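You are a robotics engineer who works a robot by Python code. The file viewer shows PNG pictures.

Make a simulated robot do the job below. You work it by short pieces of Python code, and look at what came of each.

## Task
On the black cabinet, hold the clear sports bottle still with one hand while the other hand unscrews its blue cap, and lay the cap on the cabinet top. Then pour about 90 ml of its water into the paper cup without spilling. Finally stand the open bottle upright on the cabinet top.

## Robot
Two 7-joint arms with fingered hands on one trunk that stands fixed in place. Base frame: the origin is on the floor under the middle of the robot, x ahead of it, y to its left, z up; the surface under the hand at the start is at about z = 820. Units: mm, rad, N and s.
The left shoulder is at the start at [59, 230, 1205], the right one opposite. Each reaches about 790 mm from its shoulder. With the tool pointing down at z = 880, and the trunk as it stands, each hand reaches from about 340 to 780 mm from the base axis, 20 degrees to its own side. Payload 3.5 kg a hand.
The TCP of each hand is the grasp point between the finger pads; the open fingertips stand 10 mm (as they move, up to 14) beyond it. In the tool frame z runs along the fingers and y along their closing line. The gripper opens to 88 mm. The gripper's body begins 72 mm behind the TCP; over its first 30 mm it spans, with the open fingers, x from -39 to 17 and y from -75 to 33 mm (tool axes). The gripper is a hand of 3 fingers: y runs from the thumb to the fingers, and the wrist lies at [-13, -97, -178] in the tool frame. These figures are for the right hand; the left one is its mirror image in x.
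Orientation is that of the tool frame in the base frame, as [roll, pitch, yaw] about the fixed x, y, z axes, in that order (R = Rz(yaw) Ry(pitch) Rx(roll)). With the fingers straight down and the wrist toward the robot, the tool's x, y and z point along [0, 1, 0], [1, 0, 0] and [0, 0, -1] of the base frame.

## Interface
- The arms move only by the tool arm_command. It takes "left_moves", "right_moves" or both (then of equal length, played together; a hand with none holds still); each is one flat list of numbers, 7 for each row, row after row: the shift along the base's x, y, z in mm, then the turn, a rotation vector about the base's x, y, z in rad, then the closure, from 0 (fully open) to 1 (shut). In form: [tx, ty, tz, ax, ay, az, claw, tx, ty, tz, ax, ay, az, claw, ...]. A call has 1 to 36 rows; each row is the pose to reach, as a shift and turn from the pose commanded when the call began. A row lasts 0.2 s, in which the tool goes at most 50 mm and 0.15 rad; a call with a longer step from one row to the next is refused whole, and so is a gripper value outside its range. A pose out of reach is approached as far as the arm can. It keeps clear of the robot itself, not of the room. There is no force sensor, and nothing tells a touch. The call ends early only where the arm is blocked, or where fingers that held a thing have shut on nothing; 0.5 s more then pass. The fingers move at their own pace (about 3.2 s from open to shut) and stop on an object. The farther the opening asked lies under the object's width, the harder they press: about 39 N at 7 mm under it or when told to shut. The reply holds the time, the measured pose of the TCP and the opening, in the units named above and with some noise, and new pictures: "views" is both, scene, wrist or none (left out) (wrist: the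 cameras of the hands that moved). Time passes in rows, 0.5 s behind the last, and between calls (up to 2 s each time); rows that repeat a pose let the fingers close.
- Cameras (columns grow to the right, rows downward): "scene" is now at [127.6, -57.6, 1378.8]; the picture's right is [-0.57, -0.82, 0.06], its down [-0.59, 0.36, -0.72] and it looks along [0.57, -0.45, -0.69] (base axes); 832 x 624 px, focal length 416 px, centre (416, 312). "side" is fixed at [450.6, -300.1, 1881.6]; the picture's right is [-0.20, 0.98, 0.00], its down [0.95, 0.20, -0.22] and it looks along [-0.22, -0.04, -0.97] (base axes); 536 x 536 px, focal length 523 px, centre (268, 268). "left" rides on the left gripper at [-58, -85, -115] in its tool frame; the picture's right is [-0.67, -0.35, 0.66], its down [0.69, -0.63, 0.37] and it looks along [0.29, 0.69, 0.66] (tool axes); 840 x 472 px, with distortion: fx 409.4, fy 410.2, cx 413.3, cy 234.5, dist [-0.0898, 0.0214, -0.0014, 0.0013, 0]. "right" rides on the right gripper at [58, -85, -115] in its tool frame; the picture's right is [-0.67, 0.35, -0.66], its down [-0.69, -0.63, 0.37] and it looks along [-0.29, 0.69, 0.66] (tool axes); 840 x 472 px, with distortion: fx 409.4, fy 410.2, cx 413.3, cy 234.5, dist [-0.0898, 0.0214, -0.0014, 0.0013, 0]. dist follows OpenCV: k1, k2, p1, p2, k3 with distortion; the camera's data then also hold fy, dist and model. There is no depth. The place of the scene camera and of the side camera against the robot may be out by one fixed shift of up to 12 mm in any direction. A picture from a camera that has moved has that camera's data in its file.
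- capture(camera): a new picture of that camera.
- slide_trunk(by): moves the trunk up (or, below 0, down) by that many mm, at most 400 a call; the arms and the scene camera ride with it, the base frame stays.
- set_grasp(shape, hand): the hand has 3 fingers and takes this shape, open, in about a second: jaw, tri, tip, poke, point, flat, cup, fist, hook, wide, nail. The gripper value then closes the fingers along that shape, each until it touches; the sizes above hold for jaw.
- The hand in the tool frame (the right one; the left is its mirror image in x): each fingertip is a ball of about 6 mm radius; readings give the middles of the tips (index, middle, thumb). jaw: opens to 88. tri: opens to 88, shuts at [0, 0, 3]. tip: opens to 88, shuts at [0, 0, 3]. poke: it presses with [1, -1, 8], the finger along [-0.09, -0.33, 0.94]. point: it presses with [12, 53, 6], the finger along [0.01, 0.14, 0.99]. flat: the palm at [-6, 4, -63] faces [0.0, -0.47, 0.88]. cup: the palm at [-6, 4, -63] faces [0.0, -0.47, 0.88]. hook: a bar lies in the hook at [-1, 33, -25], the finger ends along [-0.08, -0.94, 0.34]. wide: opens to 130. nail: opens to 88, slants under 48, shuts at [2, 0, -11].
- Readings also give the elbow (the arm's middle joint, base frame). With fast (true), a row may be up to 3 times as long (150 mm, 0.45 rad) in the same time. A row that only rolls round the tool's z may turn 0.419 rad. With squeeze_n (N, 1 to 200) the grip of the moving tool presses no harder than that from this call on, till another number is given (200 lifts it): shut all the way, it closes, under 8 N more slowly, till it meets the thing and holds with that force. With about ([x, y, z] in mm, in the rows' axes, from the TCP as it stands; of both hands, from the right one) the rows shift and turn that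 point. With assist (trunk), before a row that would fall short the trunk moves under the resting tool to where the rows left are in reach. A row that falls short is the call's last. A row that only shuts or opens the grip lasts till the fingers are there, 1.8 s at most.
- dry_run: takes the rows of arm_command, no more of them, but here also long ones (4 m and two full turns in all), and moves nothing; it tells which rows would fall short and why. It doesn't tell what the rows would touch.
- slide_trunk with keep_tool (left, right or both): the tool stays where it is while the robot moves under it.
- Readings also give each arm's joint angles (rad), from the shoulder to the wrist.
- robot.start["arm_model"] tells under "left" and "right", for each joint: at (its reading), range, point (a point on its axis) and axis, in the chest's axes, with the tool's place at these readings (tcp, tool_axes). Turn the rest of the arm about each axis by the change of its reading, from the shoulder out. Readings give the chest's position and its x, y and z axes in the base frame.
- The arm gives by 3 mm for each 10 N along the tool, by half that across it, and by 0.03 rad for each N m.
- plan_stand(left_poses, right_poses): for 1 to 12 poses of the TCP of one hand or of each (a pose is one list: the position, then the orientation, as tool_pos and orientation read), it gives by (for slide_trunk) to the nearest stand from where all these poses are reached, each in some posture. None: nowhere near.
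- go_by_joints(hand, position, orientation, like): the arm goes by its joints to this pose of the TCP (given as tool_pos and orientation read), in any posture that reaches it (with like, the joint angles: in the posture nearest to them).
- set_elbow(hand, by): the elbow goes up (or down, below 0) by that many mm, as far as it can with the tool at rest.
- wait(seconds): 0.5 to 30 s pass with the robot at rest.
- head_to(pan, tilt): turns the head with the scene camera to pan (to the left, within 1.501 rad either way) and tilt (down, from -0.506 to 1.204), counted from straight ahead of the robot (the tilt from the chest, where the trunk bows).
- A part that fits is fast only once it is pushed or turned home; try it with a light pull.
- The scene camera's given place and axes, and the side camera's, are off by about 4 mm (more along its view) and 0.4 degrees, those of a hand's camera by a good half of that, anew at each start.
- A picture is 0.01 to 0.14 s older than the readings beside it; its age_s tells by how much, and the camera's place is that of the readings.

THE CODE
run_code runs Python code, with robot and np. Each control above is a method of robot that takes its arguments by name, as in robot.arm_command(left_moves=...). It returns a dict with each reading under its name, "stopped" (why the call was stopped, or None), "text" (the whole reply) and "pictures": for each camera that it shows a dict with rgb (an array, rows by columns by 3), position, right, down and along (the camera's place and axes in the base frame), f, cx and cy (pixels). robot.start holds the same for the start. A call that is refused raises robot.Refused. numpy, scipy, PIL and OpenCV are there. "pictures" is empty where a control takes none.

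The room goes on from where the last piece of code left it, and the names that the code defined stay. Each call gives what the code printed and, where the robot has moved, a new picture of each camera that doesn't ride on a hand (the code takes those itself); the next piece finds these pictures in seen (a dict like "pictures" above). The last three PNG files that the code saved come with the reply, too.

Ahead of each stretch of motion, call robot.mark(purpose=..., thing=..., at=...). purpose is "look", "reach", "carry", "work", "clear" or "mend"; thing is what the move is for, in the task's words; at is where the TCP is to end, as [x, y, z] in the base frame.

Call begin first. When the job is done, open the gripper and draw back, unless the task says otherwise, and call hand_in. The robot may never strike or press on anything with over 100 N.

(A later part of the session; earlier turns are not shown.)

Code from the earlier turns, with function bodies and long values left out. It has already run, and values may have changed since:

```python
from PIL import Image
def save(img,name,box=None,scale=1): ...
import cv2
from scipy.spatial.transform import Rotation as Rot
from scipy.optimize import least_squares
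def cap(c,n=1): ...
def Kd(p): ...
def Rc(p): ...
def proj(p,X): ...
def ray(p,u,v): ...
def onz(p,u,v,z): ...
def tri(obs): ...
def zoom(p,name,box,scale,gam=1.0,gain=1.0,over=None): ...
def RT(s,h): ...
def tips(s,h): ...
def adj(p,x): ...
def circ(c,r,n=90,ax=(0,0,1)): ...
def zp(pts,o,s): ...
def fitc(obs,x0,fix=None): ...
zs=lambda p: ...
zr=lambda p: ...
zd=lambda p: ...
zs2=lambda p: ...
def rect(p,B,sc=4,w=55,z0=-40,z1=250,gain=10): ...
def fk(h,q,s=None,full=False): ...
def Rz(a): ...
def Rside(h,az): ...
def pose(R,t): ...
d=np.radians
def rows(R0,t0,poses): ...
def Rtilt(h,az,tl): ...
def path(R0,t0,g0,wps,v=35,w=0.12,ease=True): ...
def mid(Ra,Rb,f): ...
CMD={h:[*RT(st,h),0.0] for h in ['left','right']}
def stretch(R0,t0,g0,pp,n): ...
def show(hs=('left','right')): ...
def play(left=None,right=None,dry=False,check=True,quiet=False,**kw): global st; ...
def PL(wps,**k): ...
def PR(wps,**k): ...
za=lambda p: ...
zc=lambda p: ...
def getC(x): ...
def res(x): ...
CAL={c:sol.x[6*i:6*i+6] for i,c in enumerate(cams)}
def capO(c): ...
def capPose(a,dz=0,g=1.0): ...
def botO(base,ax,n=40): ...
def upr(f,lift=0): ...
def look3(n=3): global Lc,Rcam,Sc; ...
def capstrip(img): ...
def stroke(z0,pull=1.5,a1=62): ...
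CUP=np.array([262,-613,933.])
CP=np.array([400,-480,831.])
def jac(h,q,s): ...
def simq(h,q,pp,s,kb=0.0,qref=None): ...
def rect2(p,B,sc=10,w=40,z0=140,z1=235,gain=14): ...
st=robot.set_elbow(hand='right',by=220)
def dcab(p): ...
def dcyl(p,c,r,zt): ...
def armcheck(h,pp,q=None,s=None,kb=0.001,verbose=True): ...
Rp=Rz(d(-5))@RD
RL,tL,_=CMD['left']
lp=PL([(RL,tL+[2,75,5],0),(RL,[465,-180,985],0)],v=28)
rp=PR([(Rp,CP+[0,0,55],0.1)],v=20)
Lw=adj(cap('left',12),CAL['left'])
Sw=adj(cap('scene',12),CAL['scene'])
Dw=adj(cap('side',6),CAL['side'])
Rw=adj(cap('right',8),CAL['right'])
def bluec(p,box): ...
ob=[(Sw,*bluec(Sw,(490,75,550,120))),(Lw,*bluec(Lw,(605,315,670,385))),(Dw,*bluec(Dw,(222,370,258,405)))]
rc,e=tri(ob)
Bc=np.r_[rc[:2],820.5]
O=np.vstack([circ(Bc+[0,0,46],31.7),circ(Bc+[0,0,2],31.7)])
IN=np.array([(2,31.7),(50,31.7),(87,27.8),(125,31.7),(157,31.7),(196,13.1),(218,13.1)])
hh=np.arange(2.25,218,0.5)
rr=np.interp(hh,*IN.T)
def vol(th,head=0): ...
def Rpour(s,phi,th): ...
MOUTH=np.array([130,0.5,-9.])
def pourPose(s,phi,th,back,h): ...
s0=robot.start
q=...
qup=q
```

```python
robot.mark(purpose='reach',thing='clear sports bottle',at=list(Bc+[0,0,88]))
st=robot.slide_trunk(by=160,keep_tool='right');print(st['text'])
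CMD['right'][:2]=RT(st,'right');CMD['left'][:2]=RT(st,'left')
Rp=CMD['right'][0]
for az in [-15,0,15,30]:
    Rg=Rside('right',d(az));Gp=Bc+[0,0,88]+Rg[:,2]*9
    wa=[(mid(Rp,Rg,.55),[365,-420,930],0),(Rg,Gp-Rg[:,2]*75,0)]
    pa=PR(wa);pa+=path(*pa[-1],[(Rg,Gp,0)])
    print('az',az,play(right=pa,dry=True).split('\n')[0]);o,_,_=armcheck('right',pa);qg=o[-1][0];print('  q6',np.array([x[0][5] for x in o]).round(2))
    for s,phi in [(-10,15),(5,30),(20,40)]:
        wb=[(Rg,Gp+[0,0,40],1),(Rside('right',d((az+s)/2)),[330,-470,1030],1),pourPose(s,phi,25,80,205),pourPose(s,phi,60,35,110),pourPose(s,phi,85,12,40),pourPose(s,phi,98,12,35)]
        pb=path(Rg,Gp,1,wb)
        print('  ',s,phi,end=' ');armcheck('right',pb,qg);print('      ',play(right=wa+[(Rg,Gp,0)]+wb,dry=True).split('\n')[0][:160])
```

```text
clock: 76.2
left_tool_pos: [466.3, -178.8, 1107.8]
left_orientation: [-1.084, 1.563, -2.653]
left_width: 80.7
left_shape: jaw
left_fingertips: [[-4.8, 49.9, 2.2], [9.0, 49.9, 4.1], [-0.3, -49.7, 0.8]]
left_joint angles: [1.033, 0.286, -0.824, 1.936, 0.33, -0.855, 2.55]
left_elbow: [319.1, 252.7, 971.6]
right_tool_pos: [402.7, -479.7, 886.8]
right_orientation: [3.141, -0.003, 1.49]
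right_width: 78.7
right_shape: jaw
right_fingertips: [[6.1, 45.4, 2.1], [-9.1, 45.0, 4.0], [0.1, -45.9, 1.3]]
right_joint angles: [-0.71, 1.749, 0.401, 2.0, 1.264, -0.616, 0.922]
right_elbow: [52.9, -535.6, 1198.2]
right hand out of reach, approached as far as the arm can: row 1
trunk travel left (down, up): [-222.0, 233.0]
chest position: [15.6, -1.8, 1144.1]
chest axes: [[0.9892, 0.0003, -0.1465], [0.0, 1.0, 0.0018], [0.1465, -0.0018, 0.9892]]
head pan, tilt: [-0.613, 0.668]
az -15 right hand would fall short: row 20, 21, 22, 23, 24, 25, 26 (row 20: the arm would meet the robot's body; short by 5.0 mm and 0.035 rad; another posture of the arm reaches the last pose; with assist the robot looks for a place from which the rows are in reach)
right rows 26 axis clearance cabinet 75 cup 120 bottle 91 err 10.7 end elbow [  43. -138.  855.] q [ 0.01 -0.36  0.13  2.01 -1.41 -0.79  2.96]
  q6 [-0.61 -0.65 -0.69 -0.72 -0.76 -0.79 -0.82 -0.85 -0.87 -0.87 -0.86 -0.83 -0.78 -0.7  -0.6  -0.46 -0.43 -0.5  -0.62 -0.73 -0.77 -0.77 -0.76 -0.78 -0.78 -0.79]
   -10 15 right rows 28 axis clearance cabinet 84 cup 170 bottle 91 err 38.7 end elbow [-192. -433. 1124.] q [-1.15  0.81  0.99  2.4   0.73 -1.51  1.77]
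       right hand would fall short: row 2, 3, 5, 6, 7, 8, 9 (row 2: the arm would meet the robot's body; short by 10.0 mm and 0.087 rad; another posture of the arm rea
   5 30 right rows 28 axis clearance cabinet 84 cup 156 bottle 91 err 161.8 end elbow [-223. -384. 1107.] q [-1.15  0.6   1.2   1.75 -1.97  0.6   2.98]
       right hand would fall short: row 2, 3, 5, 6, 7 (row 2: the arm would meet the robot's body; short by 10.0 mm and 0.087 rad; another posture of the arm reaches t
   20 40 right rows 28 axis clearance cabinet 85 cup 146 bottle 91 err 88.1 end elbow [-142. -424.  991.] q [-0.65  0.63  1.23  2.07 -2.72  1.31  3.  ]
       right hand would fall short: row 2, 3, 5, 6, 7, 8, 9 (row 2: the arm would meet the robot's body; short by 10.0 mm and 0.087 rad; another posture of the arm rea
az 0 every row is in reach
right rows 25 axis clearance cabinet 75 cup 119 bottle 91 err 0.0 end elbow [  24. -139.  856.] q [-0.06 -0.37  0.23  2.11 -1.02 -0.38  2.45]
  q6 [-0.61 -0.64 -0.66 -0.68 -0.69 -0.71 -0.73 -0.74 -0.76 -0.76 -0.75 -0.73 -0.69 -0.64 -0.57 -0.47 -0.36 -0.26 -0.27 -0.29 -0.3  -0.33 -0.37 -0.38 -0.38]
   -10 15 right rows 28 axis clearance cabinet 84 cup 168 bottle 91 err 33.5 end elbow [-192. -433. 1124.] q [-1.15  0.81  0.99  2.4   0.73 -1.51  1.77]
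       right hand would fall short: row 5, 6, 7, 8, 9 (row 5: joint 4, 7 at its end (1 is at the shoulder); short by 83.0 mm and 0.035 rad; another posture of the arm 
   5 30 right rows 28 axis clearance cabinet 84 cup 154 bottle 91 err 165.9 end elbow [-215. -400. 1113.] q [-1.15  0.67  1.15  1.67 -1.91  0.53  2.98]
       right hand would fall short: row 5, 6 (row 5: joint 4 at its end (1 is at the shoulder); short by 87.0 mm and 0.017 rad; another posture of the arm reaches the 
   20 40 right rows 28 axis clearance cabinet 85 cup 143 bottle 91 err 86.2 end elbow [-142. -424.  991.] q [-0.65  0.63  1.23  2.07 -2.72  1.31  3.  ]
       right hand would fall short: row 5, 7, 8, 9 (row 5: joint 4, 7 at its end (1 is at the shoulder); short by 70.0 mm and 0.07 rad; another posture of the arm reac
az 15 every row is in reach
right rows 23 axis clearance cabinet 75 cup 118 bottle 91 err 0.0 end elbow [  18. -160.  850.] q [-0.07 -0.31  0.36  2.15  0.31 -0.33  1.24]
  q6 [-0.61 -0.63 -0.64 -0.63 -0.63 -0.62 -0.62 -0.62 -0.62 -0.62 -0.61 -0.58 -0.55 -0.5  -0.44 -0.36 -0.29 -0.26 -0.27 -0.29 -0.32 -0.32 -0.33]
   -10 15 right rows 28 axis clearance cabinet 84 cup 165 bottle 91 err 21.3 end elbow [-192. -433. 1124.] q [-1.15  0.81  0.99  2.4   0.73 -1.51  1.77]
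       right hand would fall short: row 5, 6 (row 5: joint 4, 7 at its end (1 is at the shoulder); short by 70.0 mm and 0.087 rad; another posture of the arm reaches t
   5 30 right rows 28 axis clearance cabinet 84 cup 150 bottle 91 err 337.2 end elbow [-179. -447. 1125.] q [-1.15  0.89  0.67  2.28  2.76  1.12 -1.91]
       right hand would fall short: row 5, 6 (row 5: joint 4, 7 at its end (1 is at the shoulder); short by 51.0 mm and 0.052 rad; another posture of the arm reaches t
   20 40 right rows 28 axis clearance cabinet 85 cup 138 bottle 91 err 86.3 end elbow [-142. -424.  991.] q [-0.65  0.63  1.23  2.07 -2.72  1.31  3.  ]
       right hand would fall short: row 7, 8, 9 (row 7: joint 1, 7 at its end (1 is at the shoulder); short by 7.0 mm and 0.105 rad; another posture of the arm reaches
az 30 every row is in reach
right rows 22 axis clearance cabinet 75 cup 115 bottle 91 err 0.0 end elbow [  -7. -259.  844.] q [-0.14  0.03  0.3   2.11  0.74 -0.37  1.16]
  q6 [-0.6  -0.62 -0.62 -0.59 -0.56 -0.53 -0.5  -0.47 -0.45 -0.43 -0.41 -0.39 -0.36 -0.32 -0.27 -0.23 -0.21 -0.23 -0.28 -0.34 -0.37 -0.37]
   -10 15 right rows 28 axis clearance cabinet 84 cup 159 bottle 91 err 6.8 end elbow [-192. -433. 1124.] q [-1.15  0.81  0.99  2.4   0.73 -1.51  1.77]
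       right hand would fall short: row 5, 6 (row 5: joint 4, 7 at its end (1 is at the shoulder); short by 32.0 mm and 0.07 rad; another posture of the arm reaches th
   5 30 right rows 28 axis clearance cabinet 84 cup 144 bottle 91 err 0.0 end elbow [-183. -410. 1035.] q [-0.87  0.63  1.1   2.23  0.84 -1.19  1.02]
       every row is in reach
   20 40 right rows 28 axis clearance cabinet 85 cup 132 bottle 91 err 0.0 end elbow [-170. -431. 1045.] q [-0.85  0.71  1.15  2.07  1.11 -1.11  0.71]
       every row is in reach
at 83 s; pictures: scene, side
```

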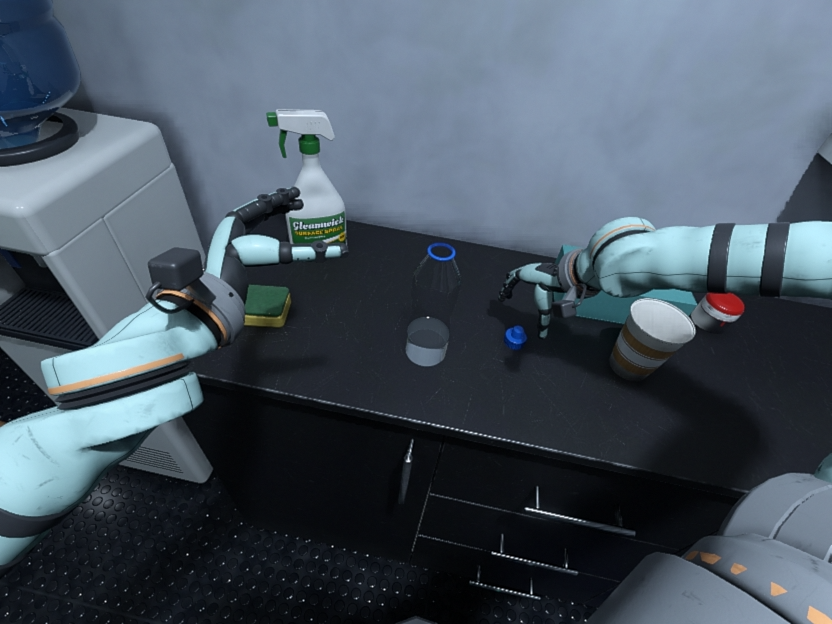

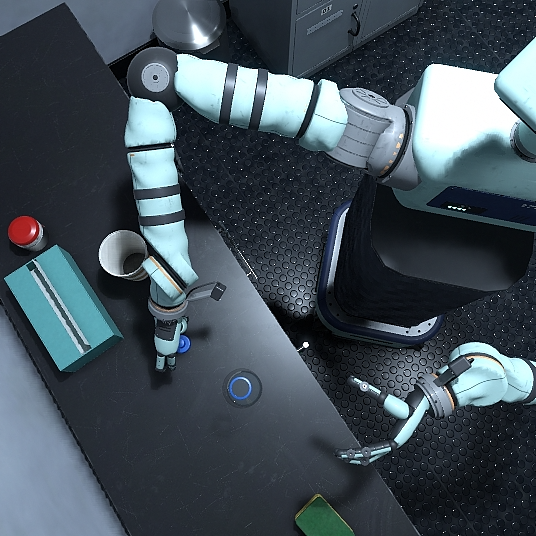

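```python
OUT=np.array([(0,32.5),(25,32.5),(50,32.5),(87,28.7),(125,32.5),(140,32.5),(158,32.5),(168,28),(178,23),(188,18),(200.7,17.3),(218,14)])
def botclear(pp):
    m=[];zmin=1e9
    for R,t,g in pp:
        a=R[:,0];b=t+R@MOUTH-218*a;X=np.vstack([circ(b+a*h,r,24,a) for h,r in OUT]+[t+np.array([[0,45,0],[0,-45,0],[-15,45,-25],[-30,0,-70],[58,-110,-100]])@R.T])
        m.append(np.min(np.hypot(np.maximum(np.linalg.norm(X[:,:2]-CUP[:2],axis=1)-46,0),np.maximum(X[:,2]-933,0))))
    return np.array(m)
def smooth(R0,t0,g0,wps,v=30,w=0.09,sig=1.5):
    from scipy.ndimage import gaussian_filter1d as gf
    pp=[(R0,np.array(t0),g0)]+path(R0,t0,g0,wps,v=v,w=w,ease=False);k=int(2*sig)
    pp=[pp[0]]*k+pp+[pp[-1]]*k
    Q=Rot.from_matrix([x[0] for x in pp]).as_quat()
    for i in range(1,len(Q)):
        if Q[i]@Q[i-1]<0:Q[i]*=-1
    Q=gf(Q,sig,axis=0,mode='nearest',truncate=k/sig);Tt=gf(np.array([x[1] for x in pp],float),sig,axis=0,mode='nearest',truncate=k/sig)
    return [(Rot.from_quat(q).as_matrix(),t,x[2]) for q,t,x in zip(Q,Tt,pp)][1:]
for az in [30,36]:
    Rg=Rside('right',d(az));Gp=Bc+[0,0,88]+Rg[:,2]*9
    wa=[(mid(Rp,Rg,.55),[375,-425,930],0),(Rg,Gp-Rg[:,2]*75,0)]
    pa=PR(wa);pa+=path(*pa[-1],[(Rg,Gp,0)])
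    print('az',az,play(right=pa,dry=True).split('\n')[0]);o,_,_=armcheck('right',pa);qg=o[-1][0]
    for s,phi in [(5,35),(15,45),(25,55)]:
        wb=[(Rg,Gp+[0,0,45],1),(Rside('right',d(10)),[385,-500,1030],1),(Rside('right',d(0)),[265,-640,1062],1),pourPose(s,phi,35,45,190),pourPose(s,phi,62,20,105),pourPose(s,phi,80,10,45),pourPose(s,phi,88,10,33),pourPose(s,phi,98,10,33)]
        pb=smooth(Rg,Gp,1,wb)
        print('  ',s,phi,end=' ');o,_,_=armcheck('right',pb,qg);Q=np.array([x[0] for x in o]);print('      ',play(right=wa+[(Rg,Gp,0)]+wb,dry=True).split('\n')[0][:160],Q.min(0).round(2),Q.max(0).round(2));print('      ',botclear(pb).round()[8:])
```

```text
az 30 every row is in reach
right rows 22 axis clearance cabinet 75 cup 111 bottle 91 err 0.0 end elbow [  -8. -260.  844.] q [-0.14  0.04  0.29  2.11  0.73 -0.37  1.17]
   5 35 right rows 40 axis clearance cabinet 76 cup 116 bottle 91 err 0.0 end elbow [-168. -394.  991.] q [-0.74  0.53  1.14  2.19  0.84 -1.05  0.72]
       every row is in reach [-0.75 -0.07  0.29  2.    0.66 -1.05  0.7 ] [-0.02  0.53  1.22  2.4   1.55 -0.38  1.66]
       [145. 120.  89.  60.  35.  27.  32.  36.  37.  36.  32.  27.  34.  51.  64.  72.  77.  79.  74.  66.  57.  47.  35.  25.  19.  14.  13.  13.  15.  16.  17.
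  17.]
   15 45 right rows 40 axis clearance cabinet 76 cup 117 bottle 91 err 0.0 end elbow [-151. -406.  982.] q [-0.66  0.56  1.19  2.04  1.11 -0.96  0.33]
       every row is in reach [-0.66 -0.07  0.29  1.8   0.66 -0.96  0.29] [-0.03  0.56  1.26  2.4   1.9  -0.38  1.66]
       [143. 117.  85.  56.  32.  28.  33.  36.  38.  36.  32.  27.  36.  52.  63.  71.  77.  79.  76.  67.  58.  48.  36.  26.  19.  14.  13.  13.  15.  16.  17.
  17.]
   25 55 right rows 41 axis clearance cabinet 76 cup 118 bottle 91 err 0.0 end elbow [-120. -424.  968.] q [-0.55  0.61  1.25  1.87  1.41 -1.02 -0.03]
       every row is in reach [-0.57 -0.07  0.29  1.59  0.66 -1.12 -0.04] [-0.03  0.66  1.29  2.4   2.13 -0.38  1.66]
       [143. 117.  86.  56.  32.  28.  33.  36.  38.  37.  33.  29.  32.  44.  58.  67.  73.  77.  79.  76.  67.  58.  48.  36.  26.  19.  14.  13.  13.  15.  16.
  17.  17.]
az 36 every row is in reach
right rows 22 axis clearance cabinet 75 cup 107 bottle 91 err 0.0 end elbow [ -13. -301.  851.] q [-0.16  0.18  0.27  2.08  0.95 -0.35  1.09]
   5 35 right rows 40 axis clearance cabinet 76 cup 116 bottle 91 err 0.0 end elbow [-167. -393.  990.] q [-0.73  0.53  1.14  2.19  0.85 -1.05  0.72]
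       every row is in reach [-0.75  0.01  0.27  2.    0.76 -1.05  0.7 ] [-0.04  0.53  1.23  2.39  1.55 -0.36  1.66]
       [144. 120.  89.  60.  35.  27.  32.  36.  37.  36.  32.  27.  34.  51.  64.  72.  77.  79.  74.  66.  57.  47.  35.  25.  19.  14.  13.  13.  15.  16.  17.
  17.]
   15 45 right rows 40 axis clearance cabinet 76 cup 117 bottle 91 err 0.0 end elbow [-150. -406.  981.] q [-0.66  0.56  1.19  2.04  1.11 -0.96  0.33]
       every row is in reach [-0.66  0.01  0.27  1.8   0.76 -0.96  0.29] [-0.04  0.56  1.27  2.39  1.89 -0.36  1.66]
       [141. 117.  86.  56.  32.  28.  33.  36.  38.  36.  32.  27.  36.  52.  63.  71.  77.  79.  76.  67.  58.  48.  37.  26.  20.  14.  13.  13.  15.  16.  17.
  17.]
   25 55 right rows 41 axis clearance cabinet 76 cup 118 bottle 91 err 0.0 end elbow [-120. -423.  967.] q [-0.54  0.61  1.25  1.87  1.41 -1.02 -0.03]
       every row is in reach [-0.56  0.01  0.27  1.59  0.76 -1.12 -0.04] [-0.04  0.66  1.29  2.39  2.12 -0.36  1.66]
       [142. 118.  86.  56.  32.  28.  33.  36.  38.  37.  34.  29.  32.  44.  58.  67.  73.  77.  79.  76.  67.  58.  48.  36.  26.  19.  14.  13.  13.  15.  16.
  17.  17.]
at 89 s; pictures: scene, side
```

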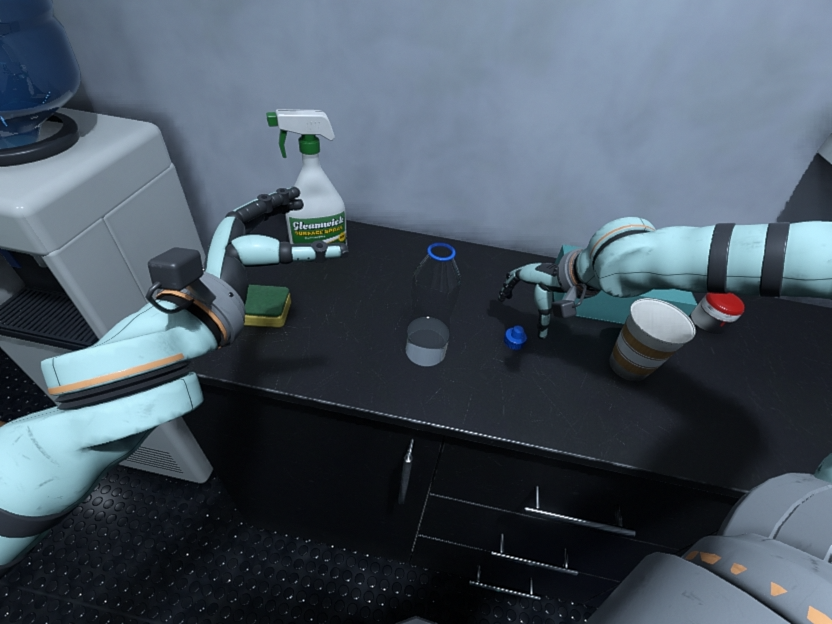

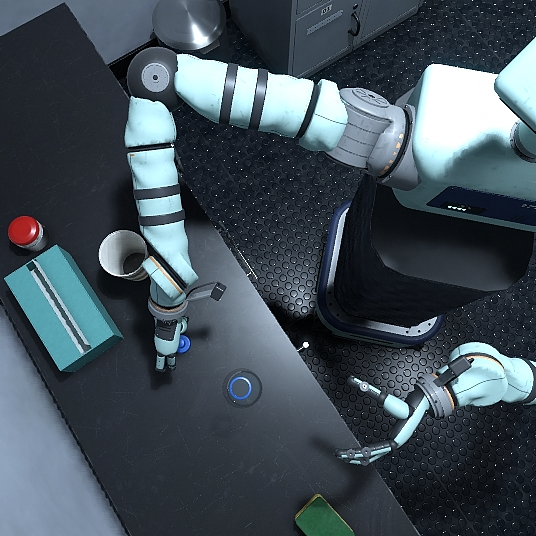

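```python
Rg=Rside('right',d(32));Gp=Bc+[0,0,90]+Rg[:,2]*9
pa=PR([(mid(Rp,Rg,.55),[375,-425,935],0),(Rg,Gp-Rg[:,2]*70,0)],w=0.11)
armcheck('right',pa)
robot.mark(purpose='reach',thing='clear sports bottle',at=list(Gp))
play(right=pa,squeeze_n=200)
Rcam=adj(cap('right',10),CAL['right']);Rpre=Rcam
O=np.vstack([circ(Bc+[0,0,46],31.7),circ(Bc+[0,0,200.7],17.3),circ(Bc+[0,0,218],14),tips(st,'right')])
zoom(Rcam,'a.png',(0,0,840,472),1.8,0.7,1.3,O)
Image.fromarray(np.hstack([rect(Rcam,Bc,gain=g) for g in (2,10)])).save('b.png')
```

```text
right rows 19 axis clearance cabinet 77 cup 113 bottle 154 err 0.0 end elbow [ -77. -326.  879.] q [-0.37  0.27  0.28  2.17  0.93 -0.2   1.16]
right pos [ 404.7 -373.6  912.5] err [-1.22  -0.811  2.   ] rot err deg [0.335 0.295 0.177] w 81.0 
   q [-0.38, 0.276, 0.286, 2.187, 0.909, -0.216, 1.196] elbow [-80.8, -327.8, 880.0] tips [[5.2, 49.5, 2.8], [-10.7, 48.7, 3.5], [0.0, -49.6, 0.9]]
clock 93.4 stopped None chest [15.8, -1.6, 1144.4]
at 95 s; pictures: scene, side, a.png, b.png
```

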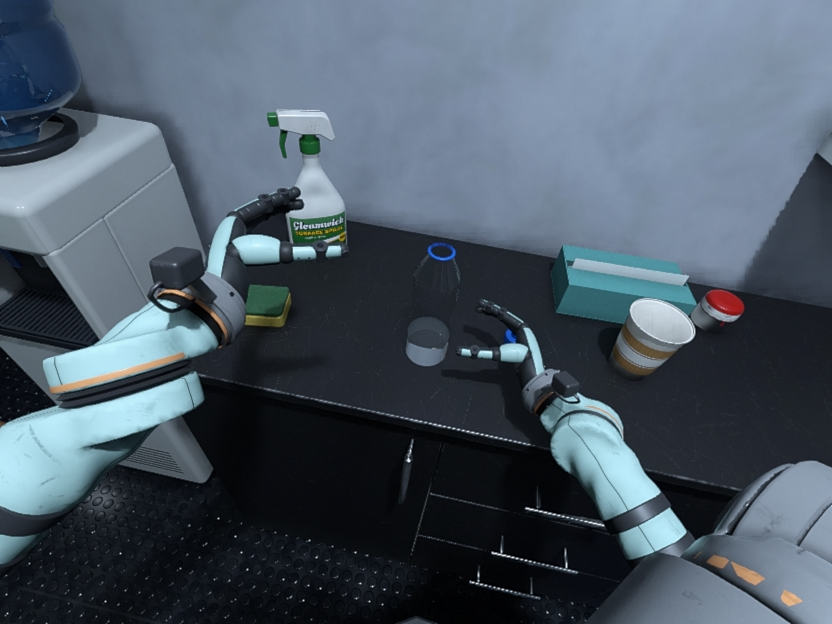

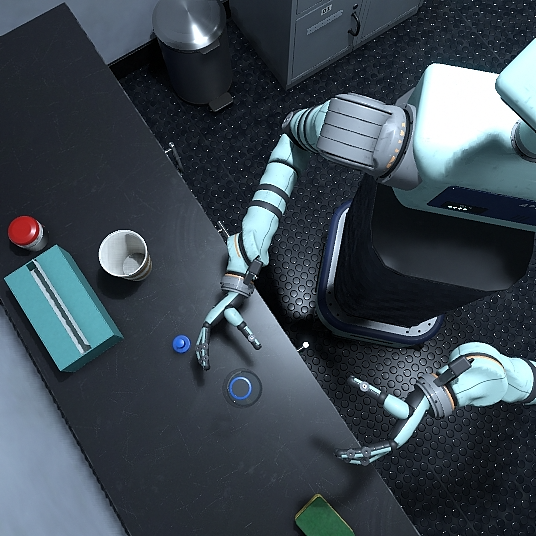

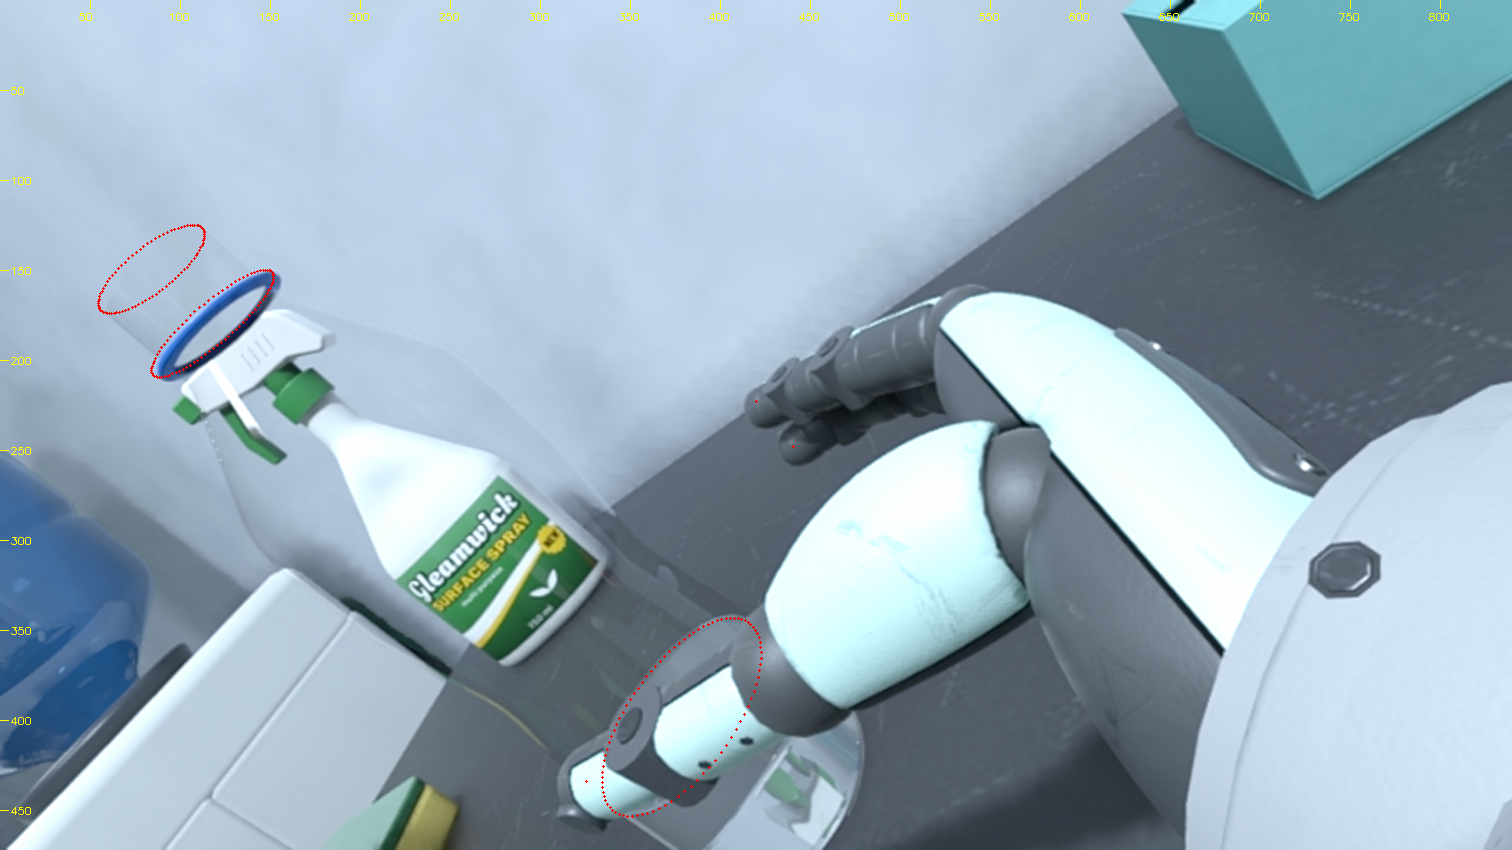

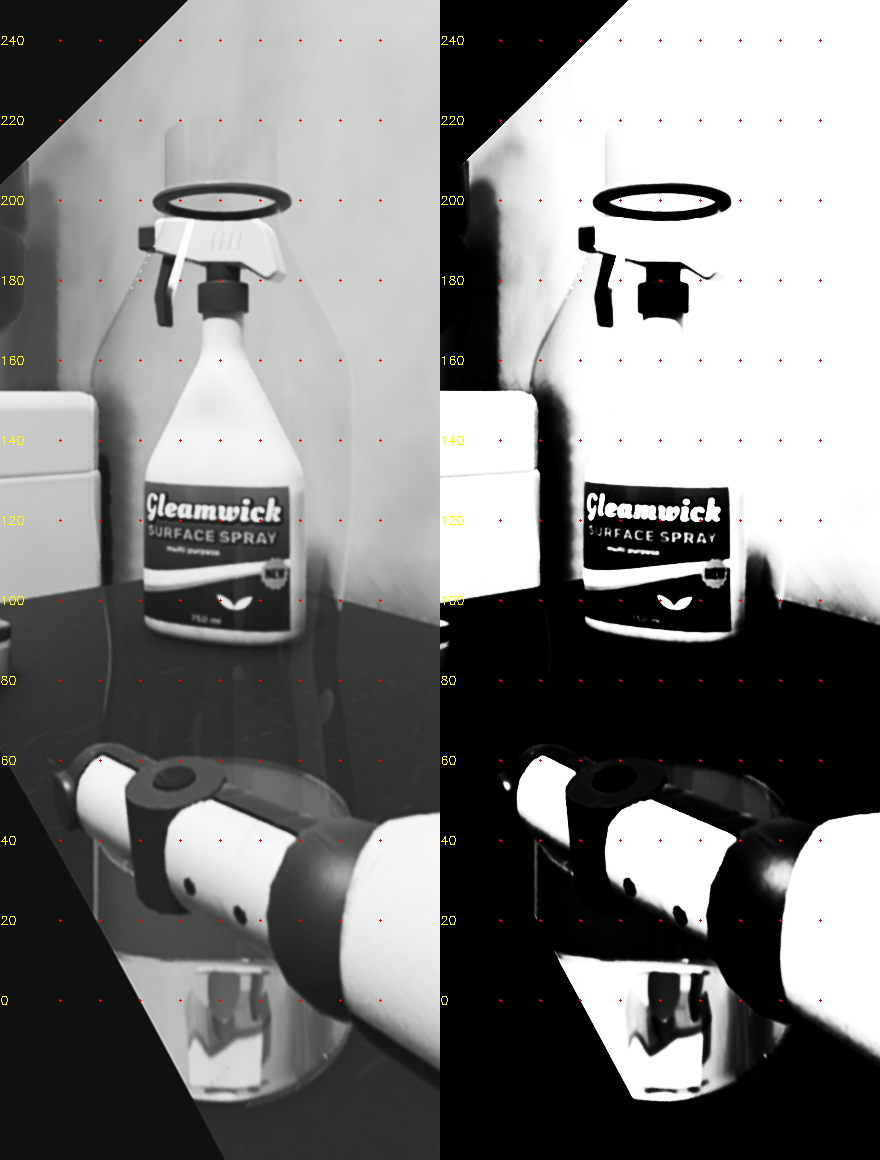

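```python
Gp=Bc+[0,0,87]+Rg[:,2]*12-Rg[:,1]*0.7
play(right=PR([(Rg,Gp,0.08)],v=22)+[(Rg,Gp,1.0)])
Rcam=adj(cap('right',8),CAL['right']);Rgrip=Rcam;stgrip=st;Sc=adj(cap('scene',4),CAL['scene']);Dc=adj(cap('side',4),CAL['side'])
O=np.vstack([circ(Bc+[0,0,46],31.7),circ(Bc+[0,0,200.2],17.3),circ(Bc+[0,0,218],14),tips(st,'right')])
zoom(Rcam,'a.png',(0,0,840,472),1.8,0.7,1.3,O)
Image.fromarray(np.hstack([zoom(Sc,None,(380,230,520,380),5,0.7,1.3,O),zoom(Dc,None,(190,310,290,435),6,0.7,1.3,O)])).save('b.png')
zoom(Dc,'c.png',(90,220,160,290),14,0.8,1.0,circ(CUP,45.5))
```

```text
right pos [ 464.8 -333.2  907.2] err [-2.656  0.312 -0.3  ] rot err deg [0.335 0.295 0.177] w 48.4 
   q [-0.161, 0.086, 0.272, 2.119, 0.766, -0.372, 1.194] elbow [-11.9, -272.6, 846.9] tips [[4.2, 33.4, 5.2], [-10.2, 31.6, 3.1], [1.3, -25.7, 2.1]]
clock 100.8 stopped None chest [16.1, -1.2, 1144.4]
at 104 s; pictures: scene, side, a.png, b.png, c.png
```

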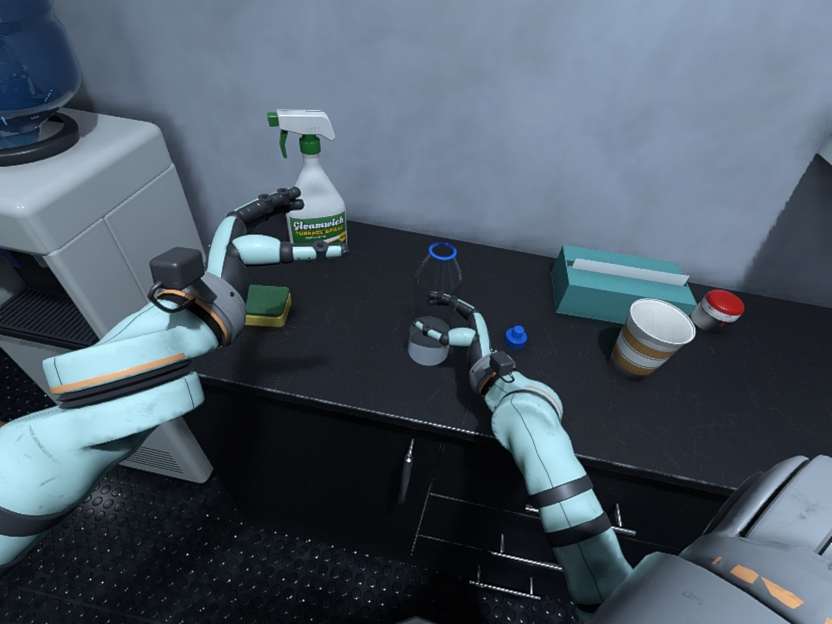

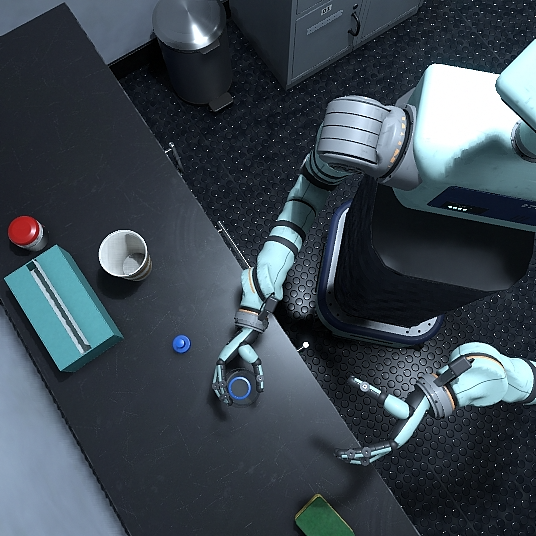

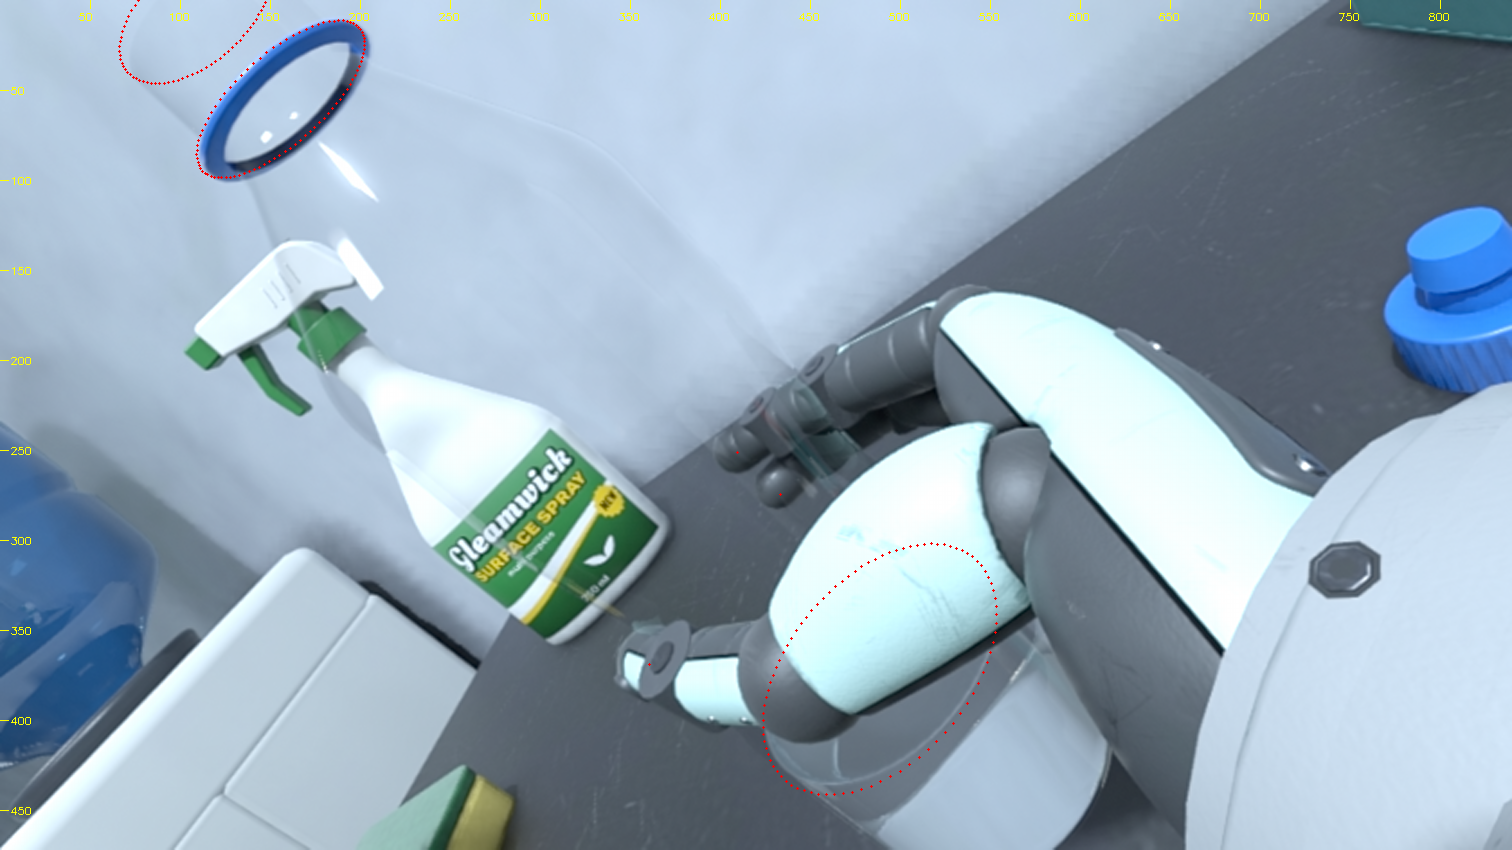

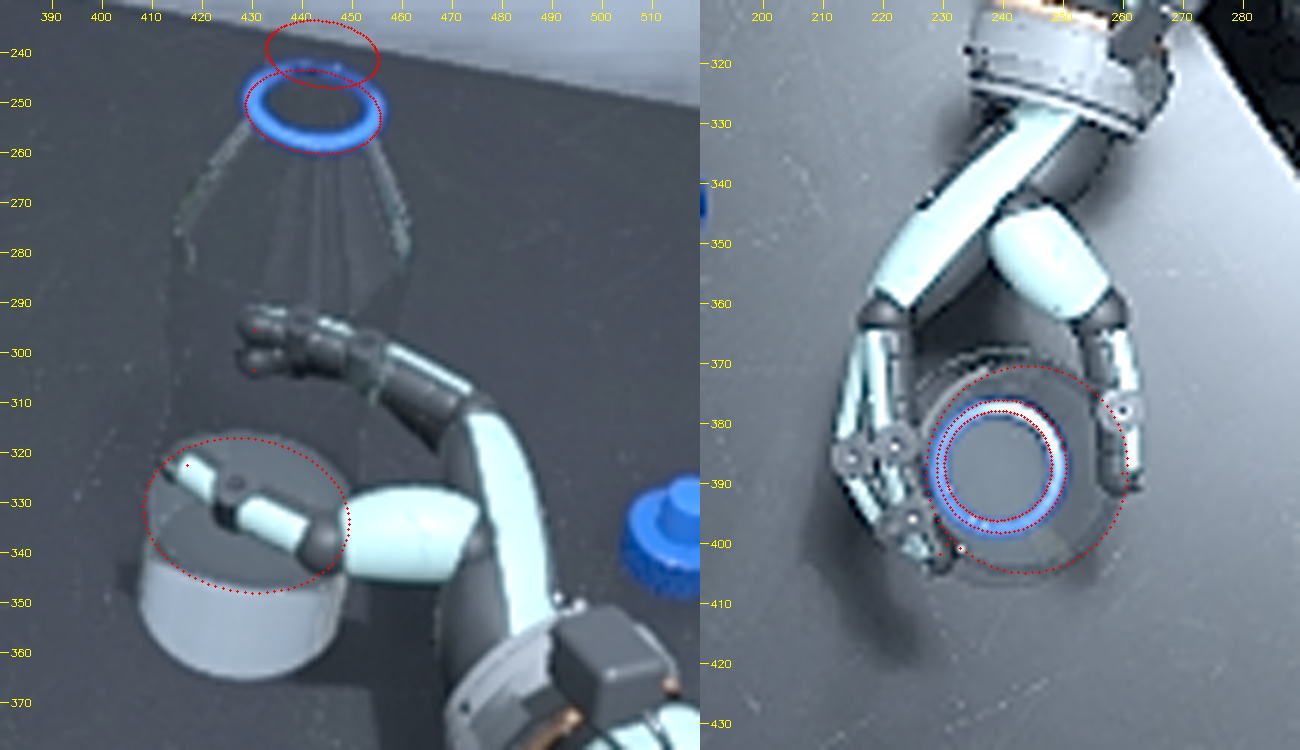

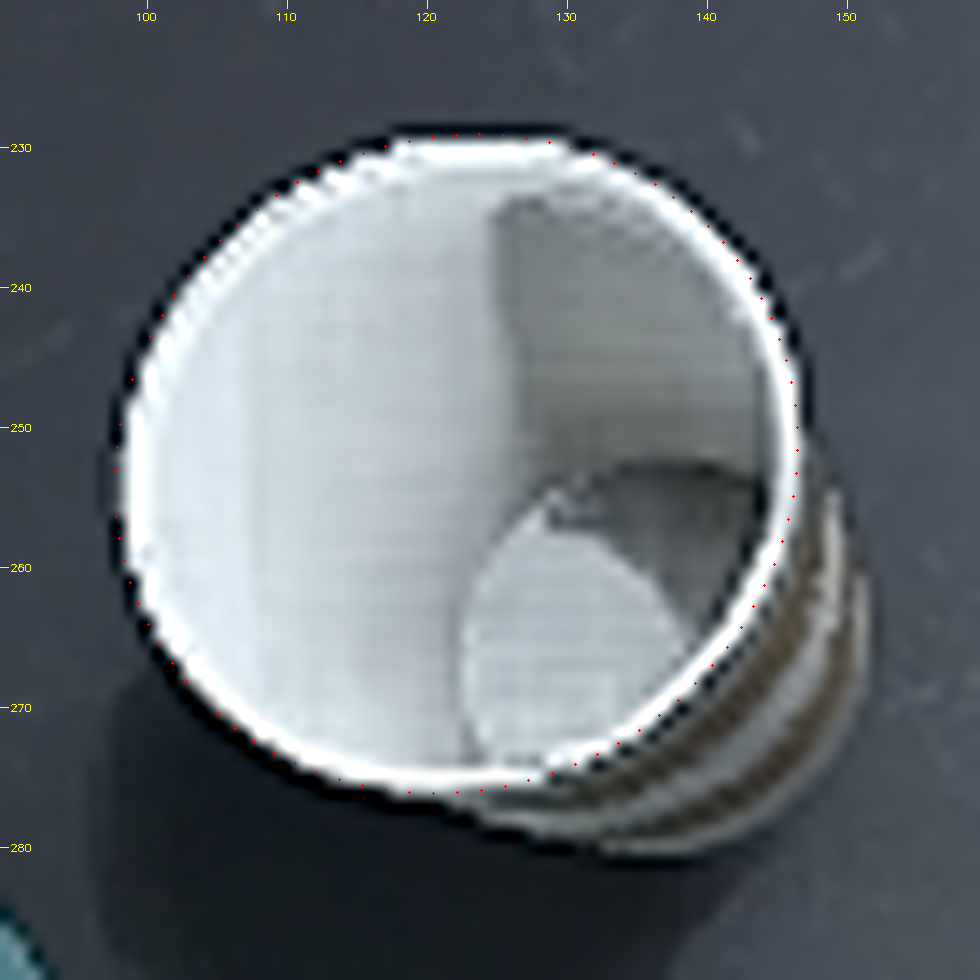

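```python
Dempty=Dc
def toolcam(p):
    q=dict(p);q['position']=np.array([58,-85,-115.]);R,t=RT(stgrip,'right')
    q['position']=R.T@(Rgrip['position']-t)
    for k in ['right','down','along']: q[k]=R.T@Rgrip[k]
    return q
def ringfit(p,box=(80,0,240,130)):
    a=p['rgb'][box[1]:box[3],box[0]:box[2]];sc=4
    a=cv2.resize(a.astype(np.float32),None,fx=sc,fy=sc,interpolation=cv2.INTER_CUBIC)
    m=((a[...,2]+5)/(a[...,0]+5)>1.55).astype(np.uint8);v,u=np.nonzero(m)
    h=cv2.convexHull(np.c_[u,v].astype(np.float32)).reshape(-1,2)/sc+np.array(box[:2])-.5+.5/sc
    q=toolcam(p)
    def f(x):
        a=x[:3]-np.array([0,3.5,-10.5]);a/=np.linalg.norm(a)
        c=cv2.convexHull(proj(q,np.vstack([circ(x[:3]+a*k,17.3,180,a) for k in(-.8,.8)])).astype(np.float32))
        return [cv2.pointPolygonTest(c,(float(u),float(v)),True) for u,v in h]
    s=least_squares(f,[113.,2,-10],diff_step=1e-3,loss='soft_l1');return s.x,np.sqrt(np.mean(s.fun**2))
R,t=RT(st,'right');print(R.T@(Bc+[-.2,-.4,200.5]-t),R.T@(Bc+[0,-2.5,0]-t),ringfit(Rgrip),toolcam(Rgrip)['position'])
MOUTH=np.array([131.3,2.5,-10.5])
PHI=35
wb=[(Rg,Gp+[0,0,50],1),(Rside('right',d(12)),[385,-495,1035],1),(Rside('right',d(3)),[265,-630,1068],1),pourPose(15,PHI,35,45,190),pourPose(26,PHI,60,22,112),pourPose(32,PHI,76,12,58)]
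pb=smooth(*CMD['right'],wb,v=30,w=0.085)
o,_,_=armcheck('right',pb);print(botclear(pb).round());Q=np.array([x[0] for x in o]);print(Q.min(0),Q.max(0))
print(play(right=wb+[pourPose(32,PHI,100,10,33)],dry=True))
```

```text
[113.803   1.698 -10.445] [-86.677   5.124 -11.143] (array([113.377,   2.266,  -9.541]), np.float64(0.22789748148029332)) [  59.974  -86.075 -117.011]
right rows 38 axis clearance cabinet 75 cup 122 bottle 89 err 0.0 end elbow [-171. -445. 1083.] q [-0.96  0.81  1.14  1.86  1.63 -1.13  0.75]
[237. 237. 237. 235. 229. 218. 202. 179. 154. 129.  98.  69.  45.  33.  38.  43.  45.  44.  41.  35.  32.  41.  56.  66.  72.  77.  79.  78.  70.  63.  56.
  48.  38.  30.  24.  21.  20.  20.]
[-0.956 -0.017  0.271  1.834  0.689 -1.132  0.655] [-0.041  0.809  1.256  2.402  1.876 -0.357  1.674]
every row is in reach
right fingertips at the last pose, as now bent (base frame): [[166.0, -717.0, 974.0], [155.0, -725.0, 979.0], [130.0, -672.0, 975.0]]
at 106 s; pictures: scene, side
```

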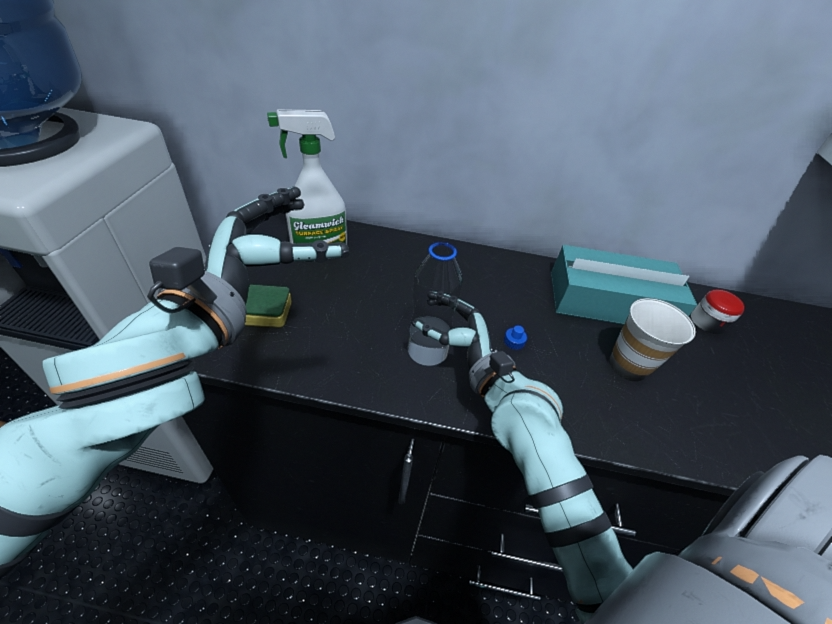

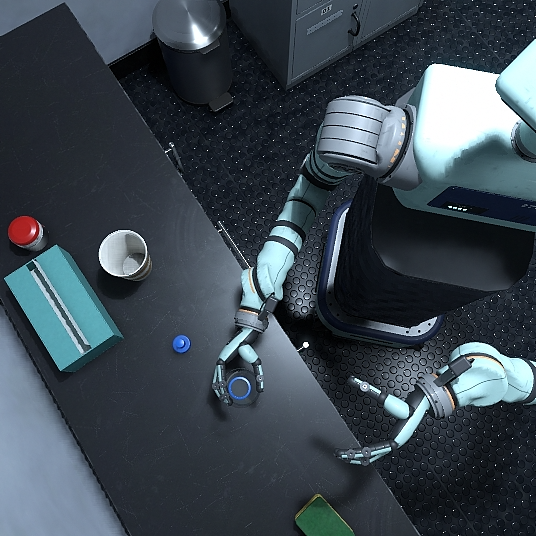

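```python
wb[-1]=pourPose(32,PHI,72,14,72);wb[2]=(wb[2][0],[262,-632,1072],1)
pb=smooth(*CMD['right'],wb,v=31,w=0.085)[1:];print(len(pb),botclear(pb).min())
robot.mark(purpose='carry',thing='clear sports bottle',at=list(pb[-1][1]))
play(right=pb)
def lookP(n=4):
    global Rcam,Sc,Dc
    Rcam=adj(cap('right',n),CAL['right']);Sc=adj(cap('scene',2),CAL['scene']);Dc=adj(cap('side',2),CAL['side'])
    rf=ringfit(Rcam);R,t=RT(st,'right');a=rf[0]-np.array([0,3.8,-10.0]);a/=np.linalg.norm(a)
    print('ring',rf,'tool tilt %.2f bottle tilt %.2f'%(np.degrees(np.arccos(R[2,0])),np.degrees(np.arccos((R@a)[2]))),'mouth-cup',t+R@(rf[0]+17.5*a)-CUP)
lookP()
zoom(Rcam,'a.png',(0,0,840,472),1.8,0.8,1.1,circ(CUP,45.5))
Image.fromarray(np.hstack([zoom(Sc,None,(600,230,832,420),4,0.7,1.2,circ(CUP,45.5)),zoom(Dc,None,(40,110,190,300),4,0.7,1.2)])).save('b.png')
```

```text
35 27.291655742365442
right pos [ 148.5 -689.3  954.8] err [-1.312 -0.122  0.471] rot err deg [ 0.077  0.344 -0.195] w 45.5 
   q [-0.852, 0.754, 1.211, 1.848, 1.691, -1.274, 0.744] elbow [-165.0, -441.7, 1051.8] tips [[5.7, 32.8, 5.1], [-9.8, 32.1, 4.4], [0.4, -25.2, 2.0]]
clock 113.5 stopped None chest [16.0, -2.3, 1142.5]
ring (array([120.447,   3.539,   0.185]), np.float64(42.52831871600846)) tool tilt 72.24 bottle tilt 77.07 mouth-cup [-3.159 -4.188 62.443]
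at 115 s; pictures: scene, side, a.png, b.png
```

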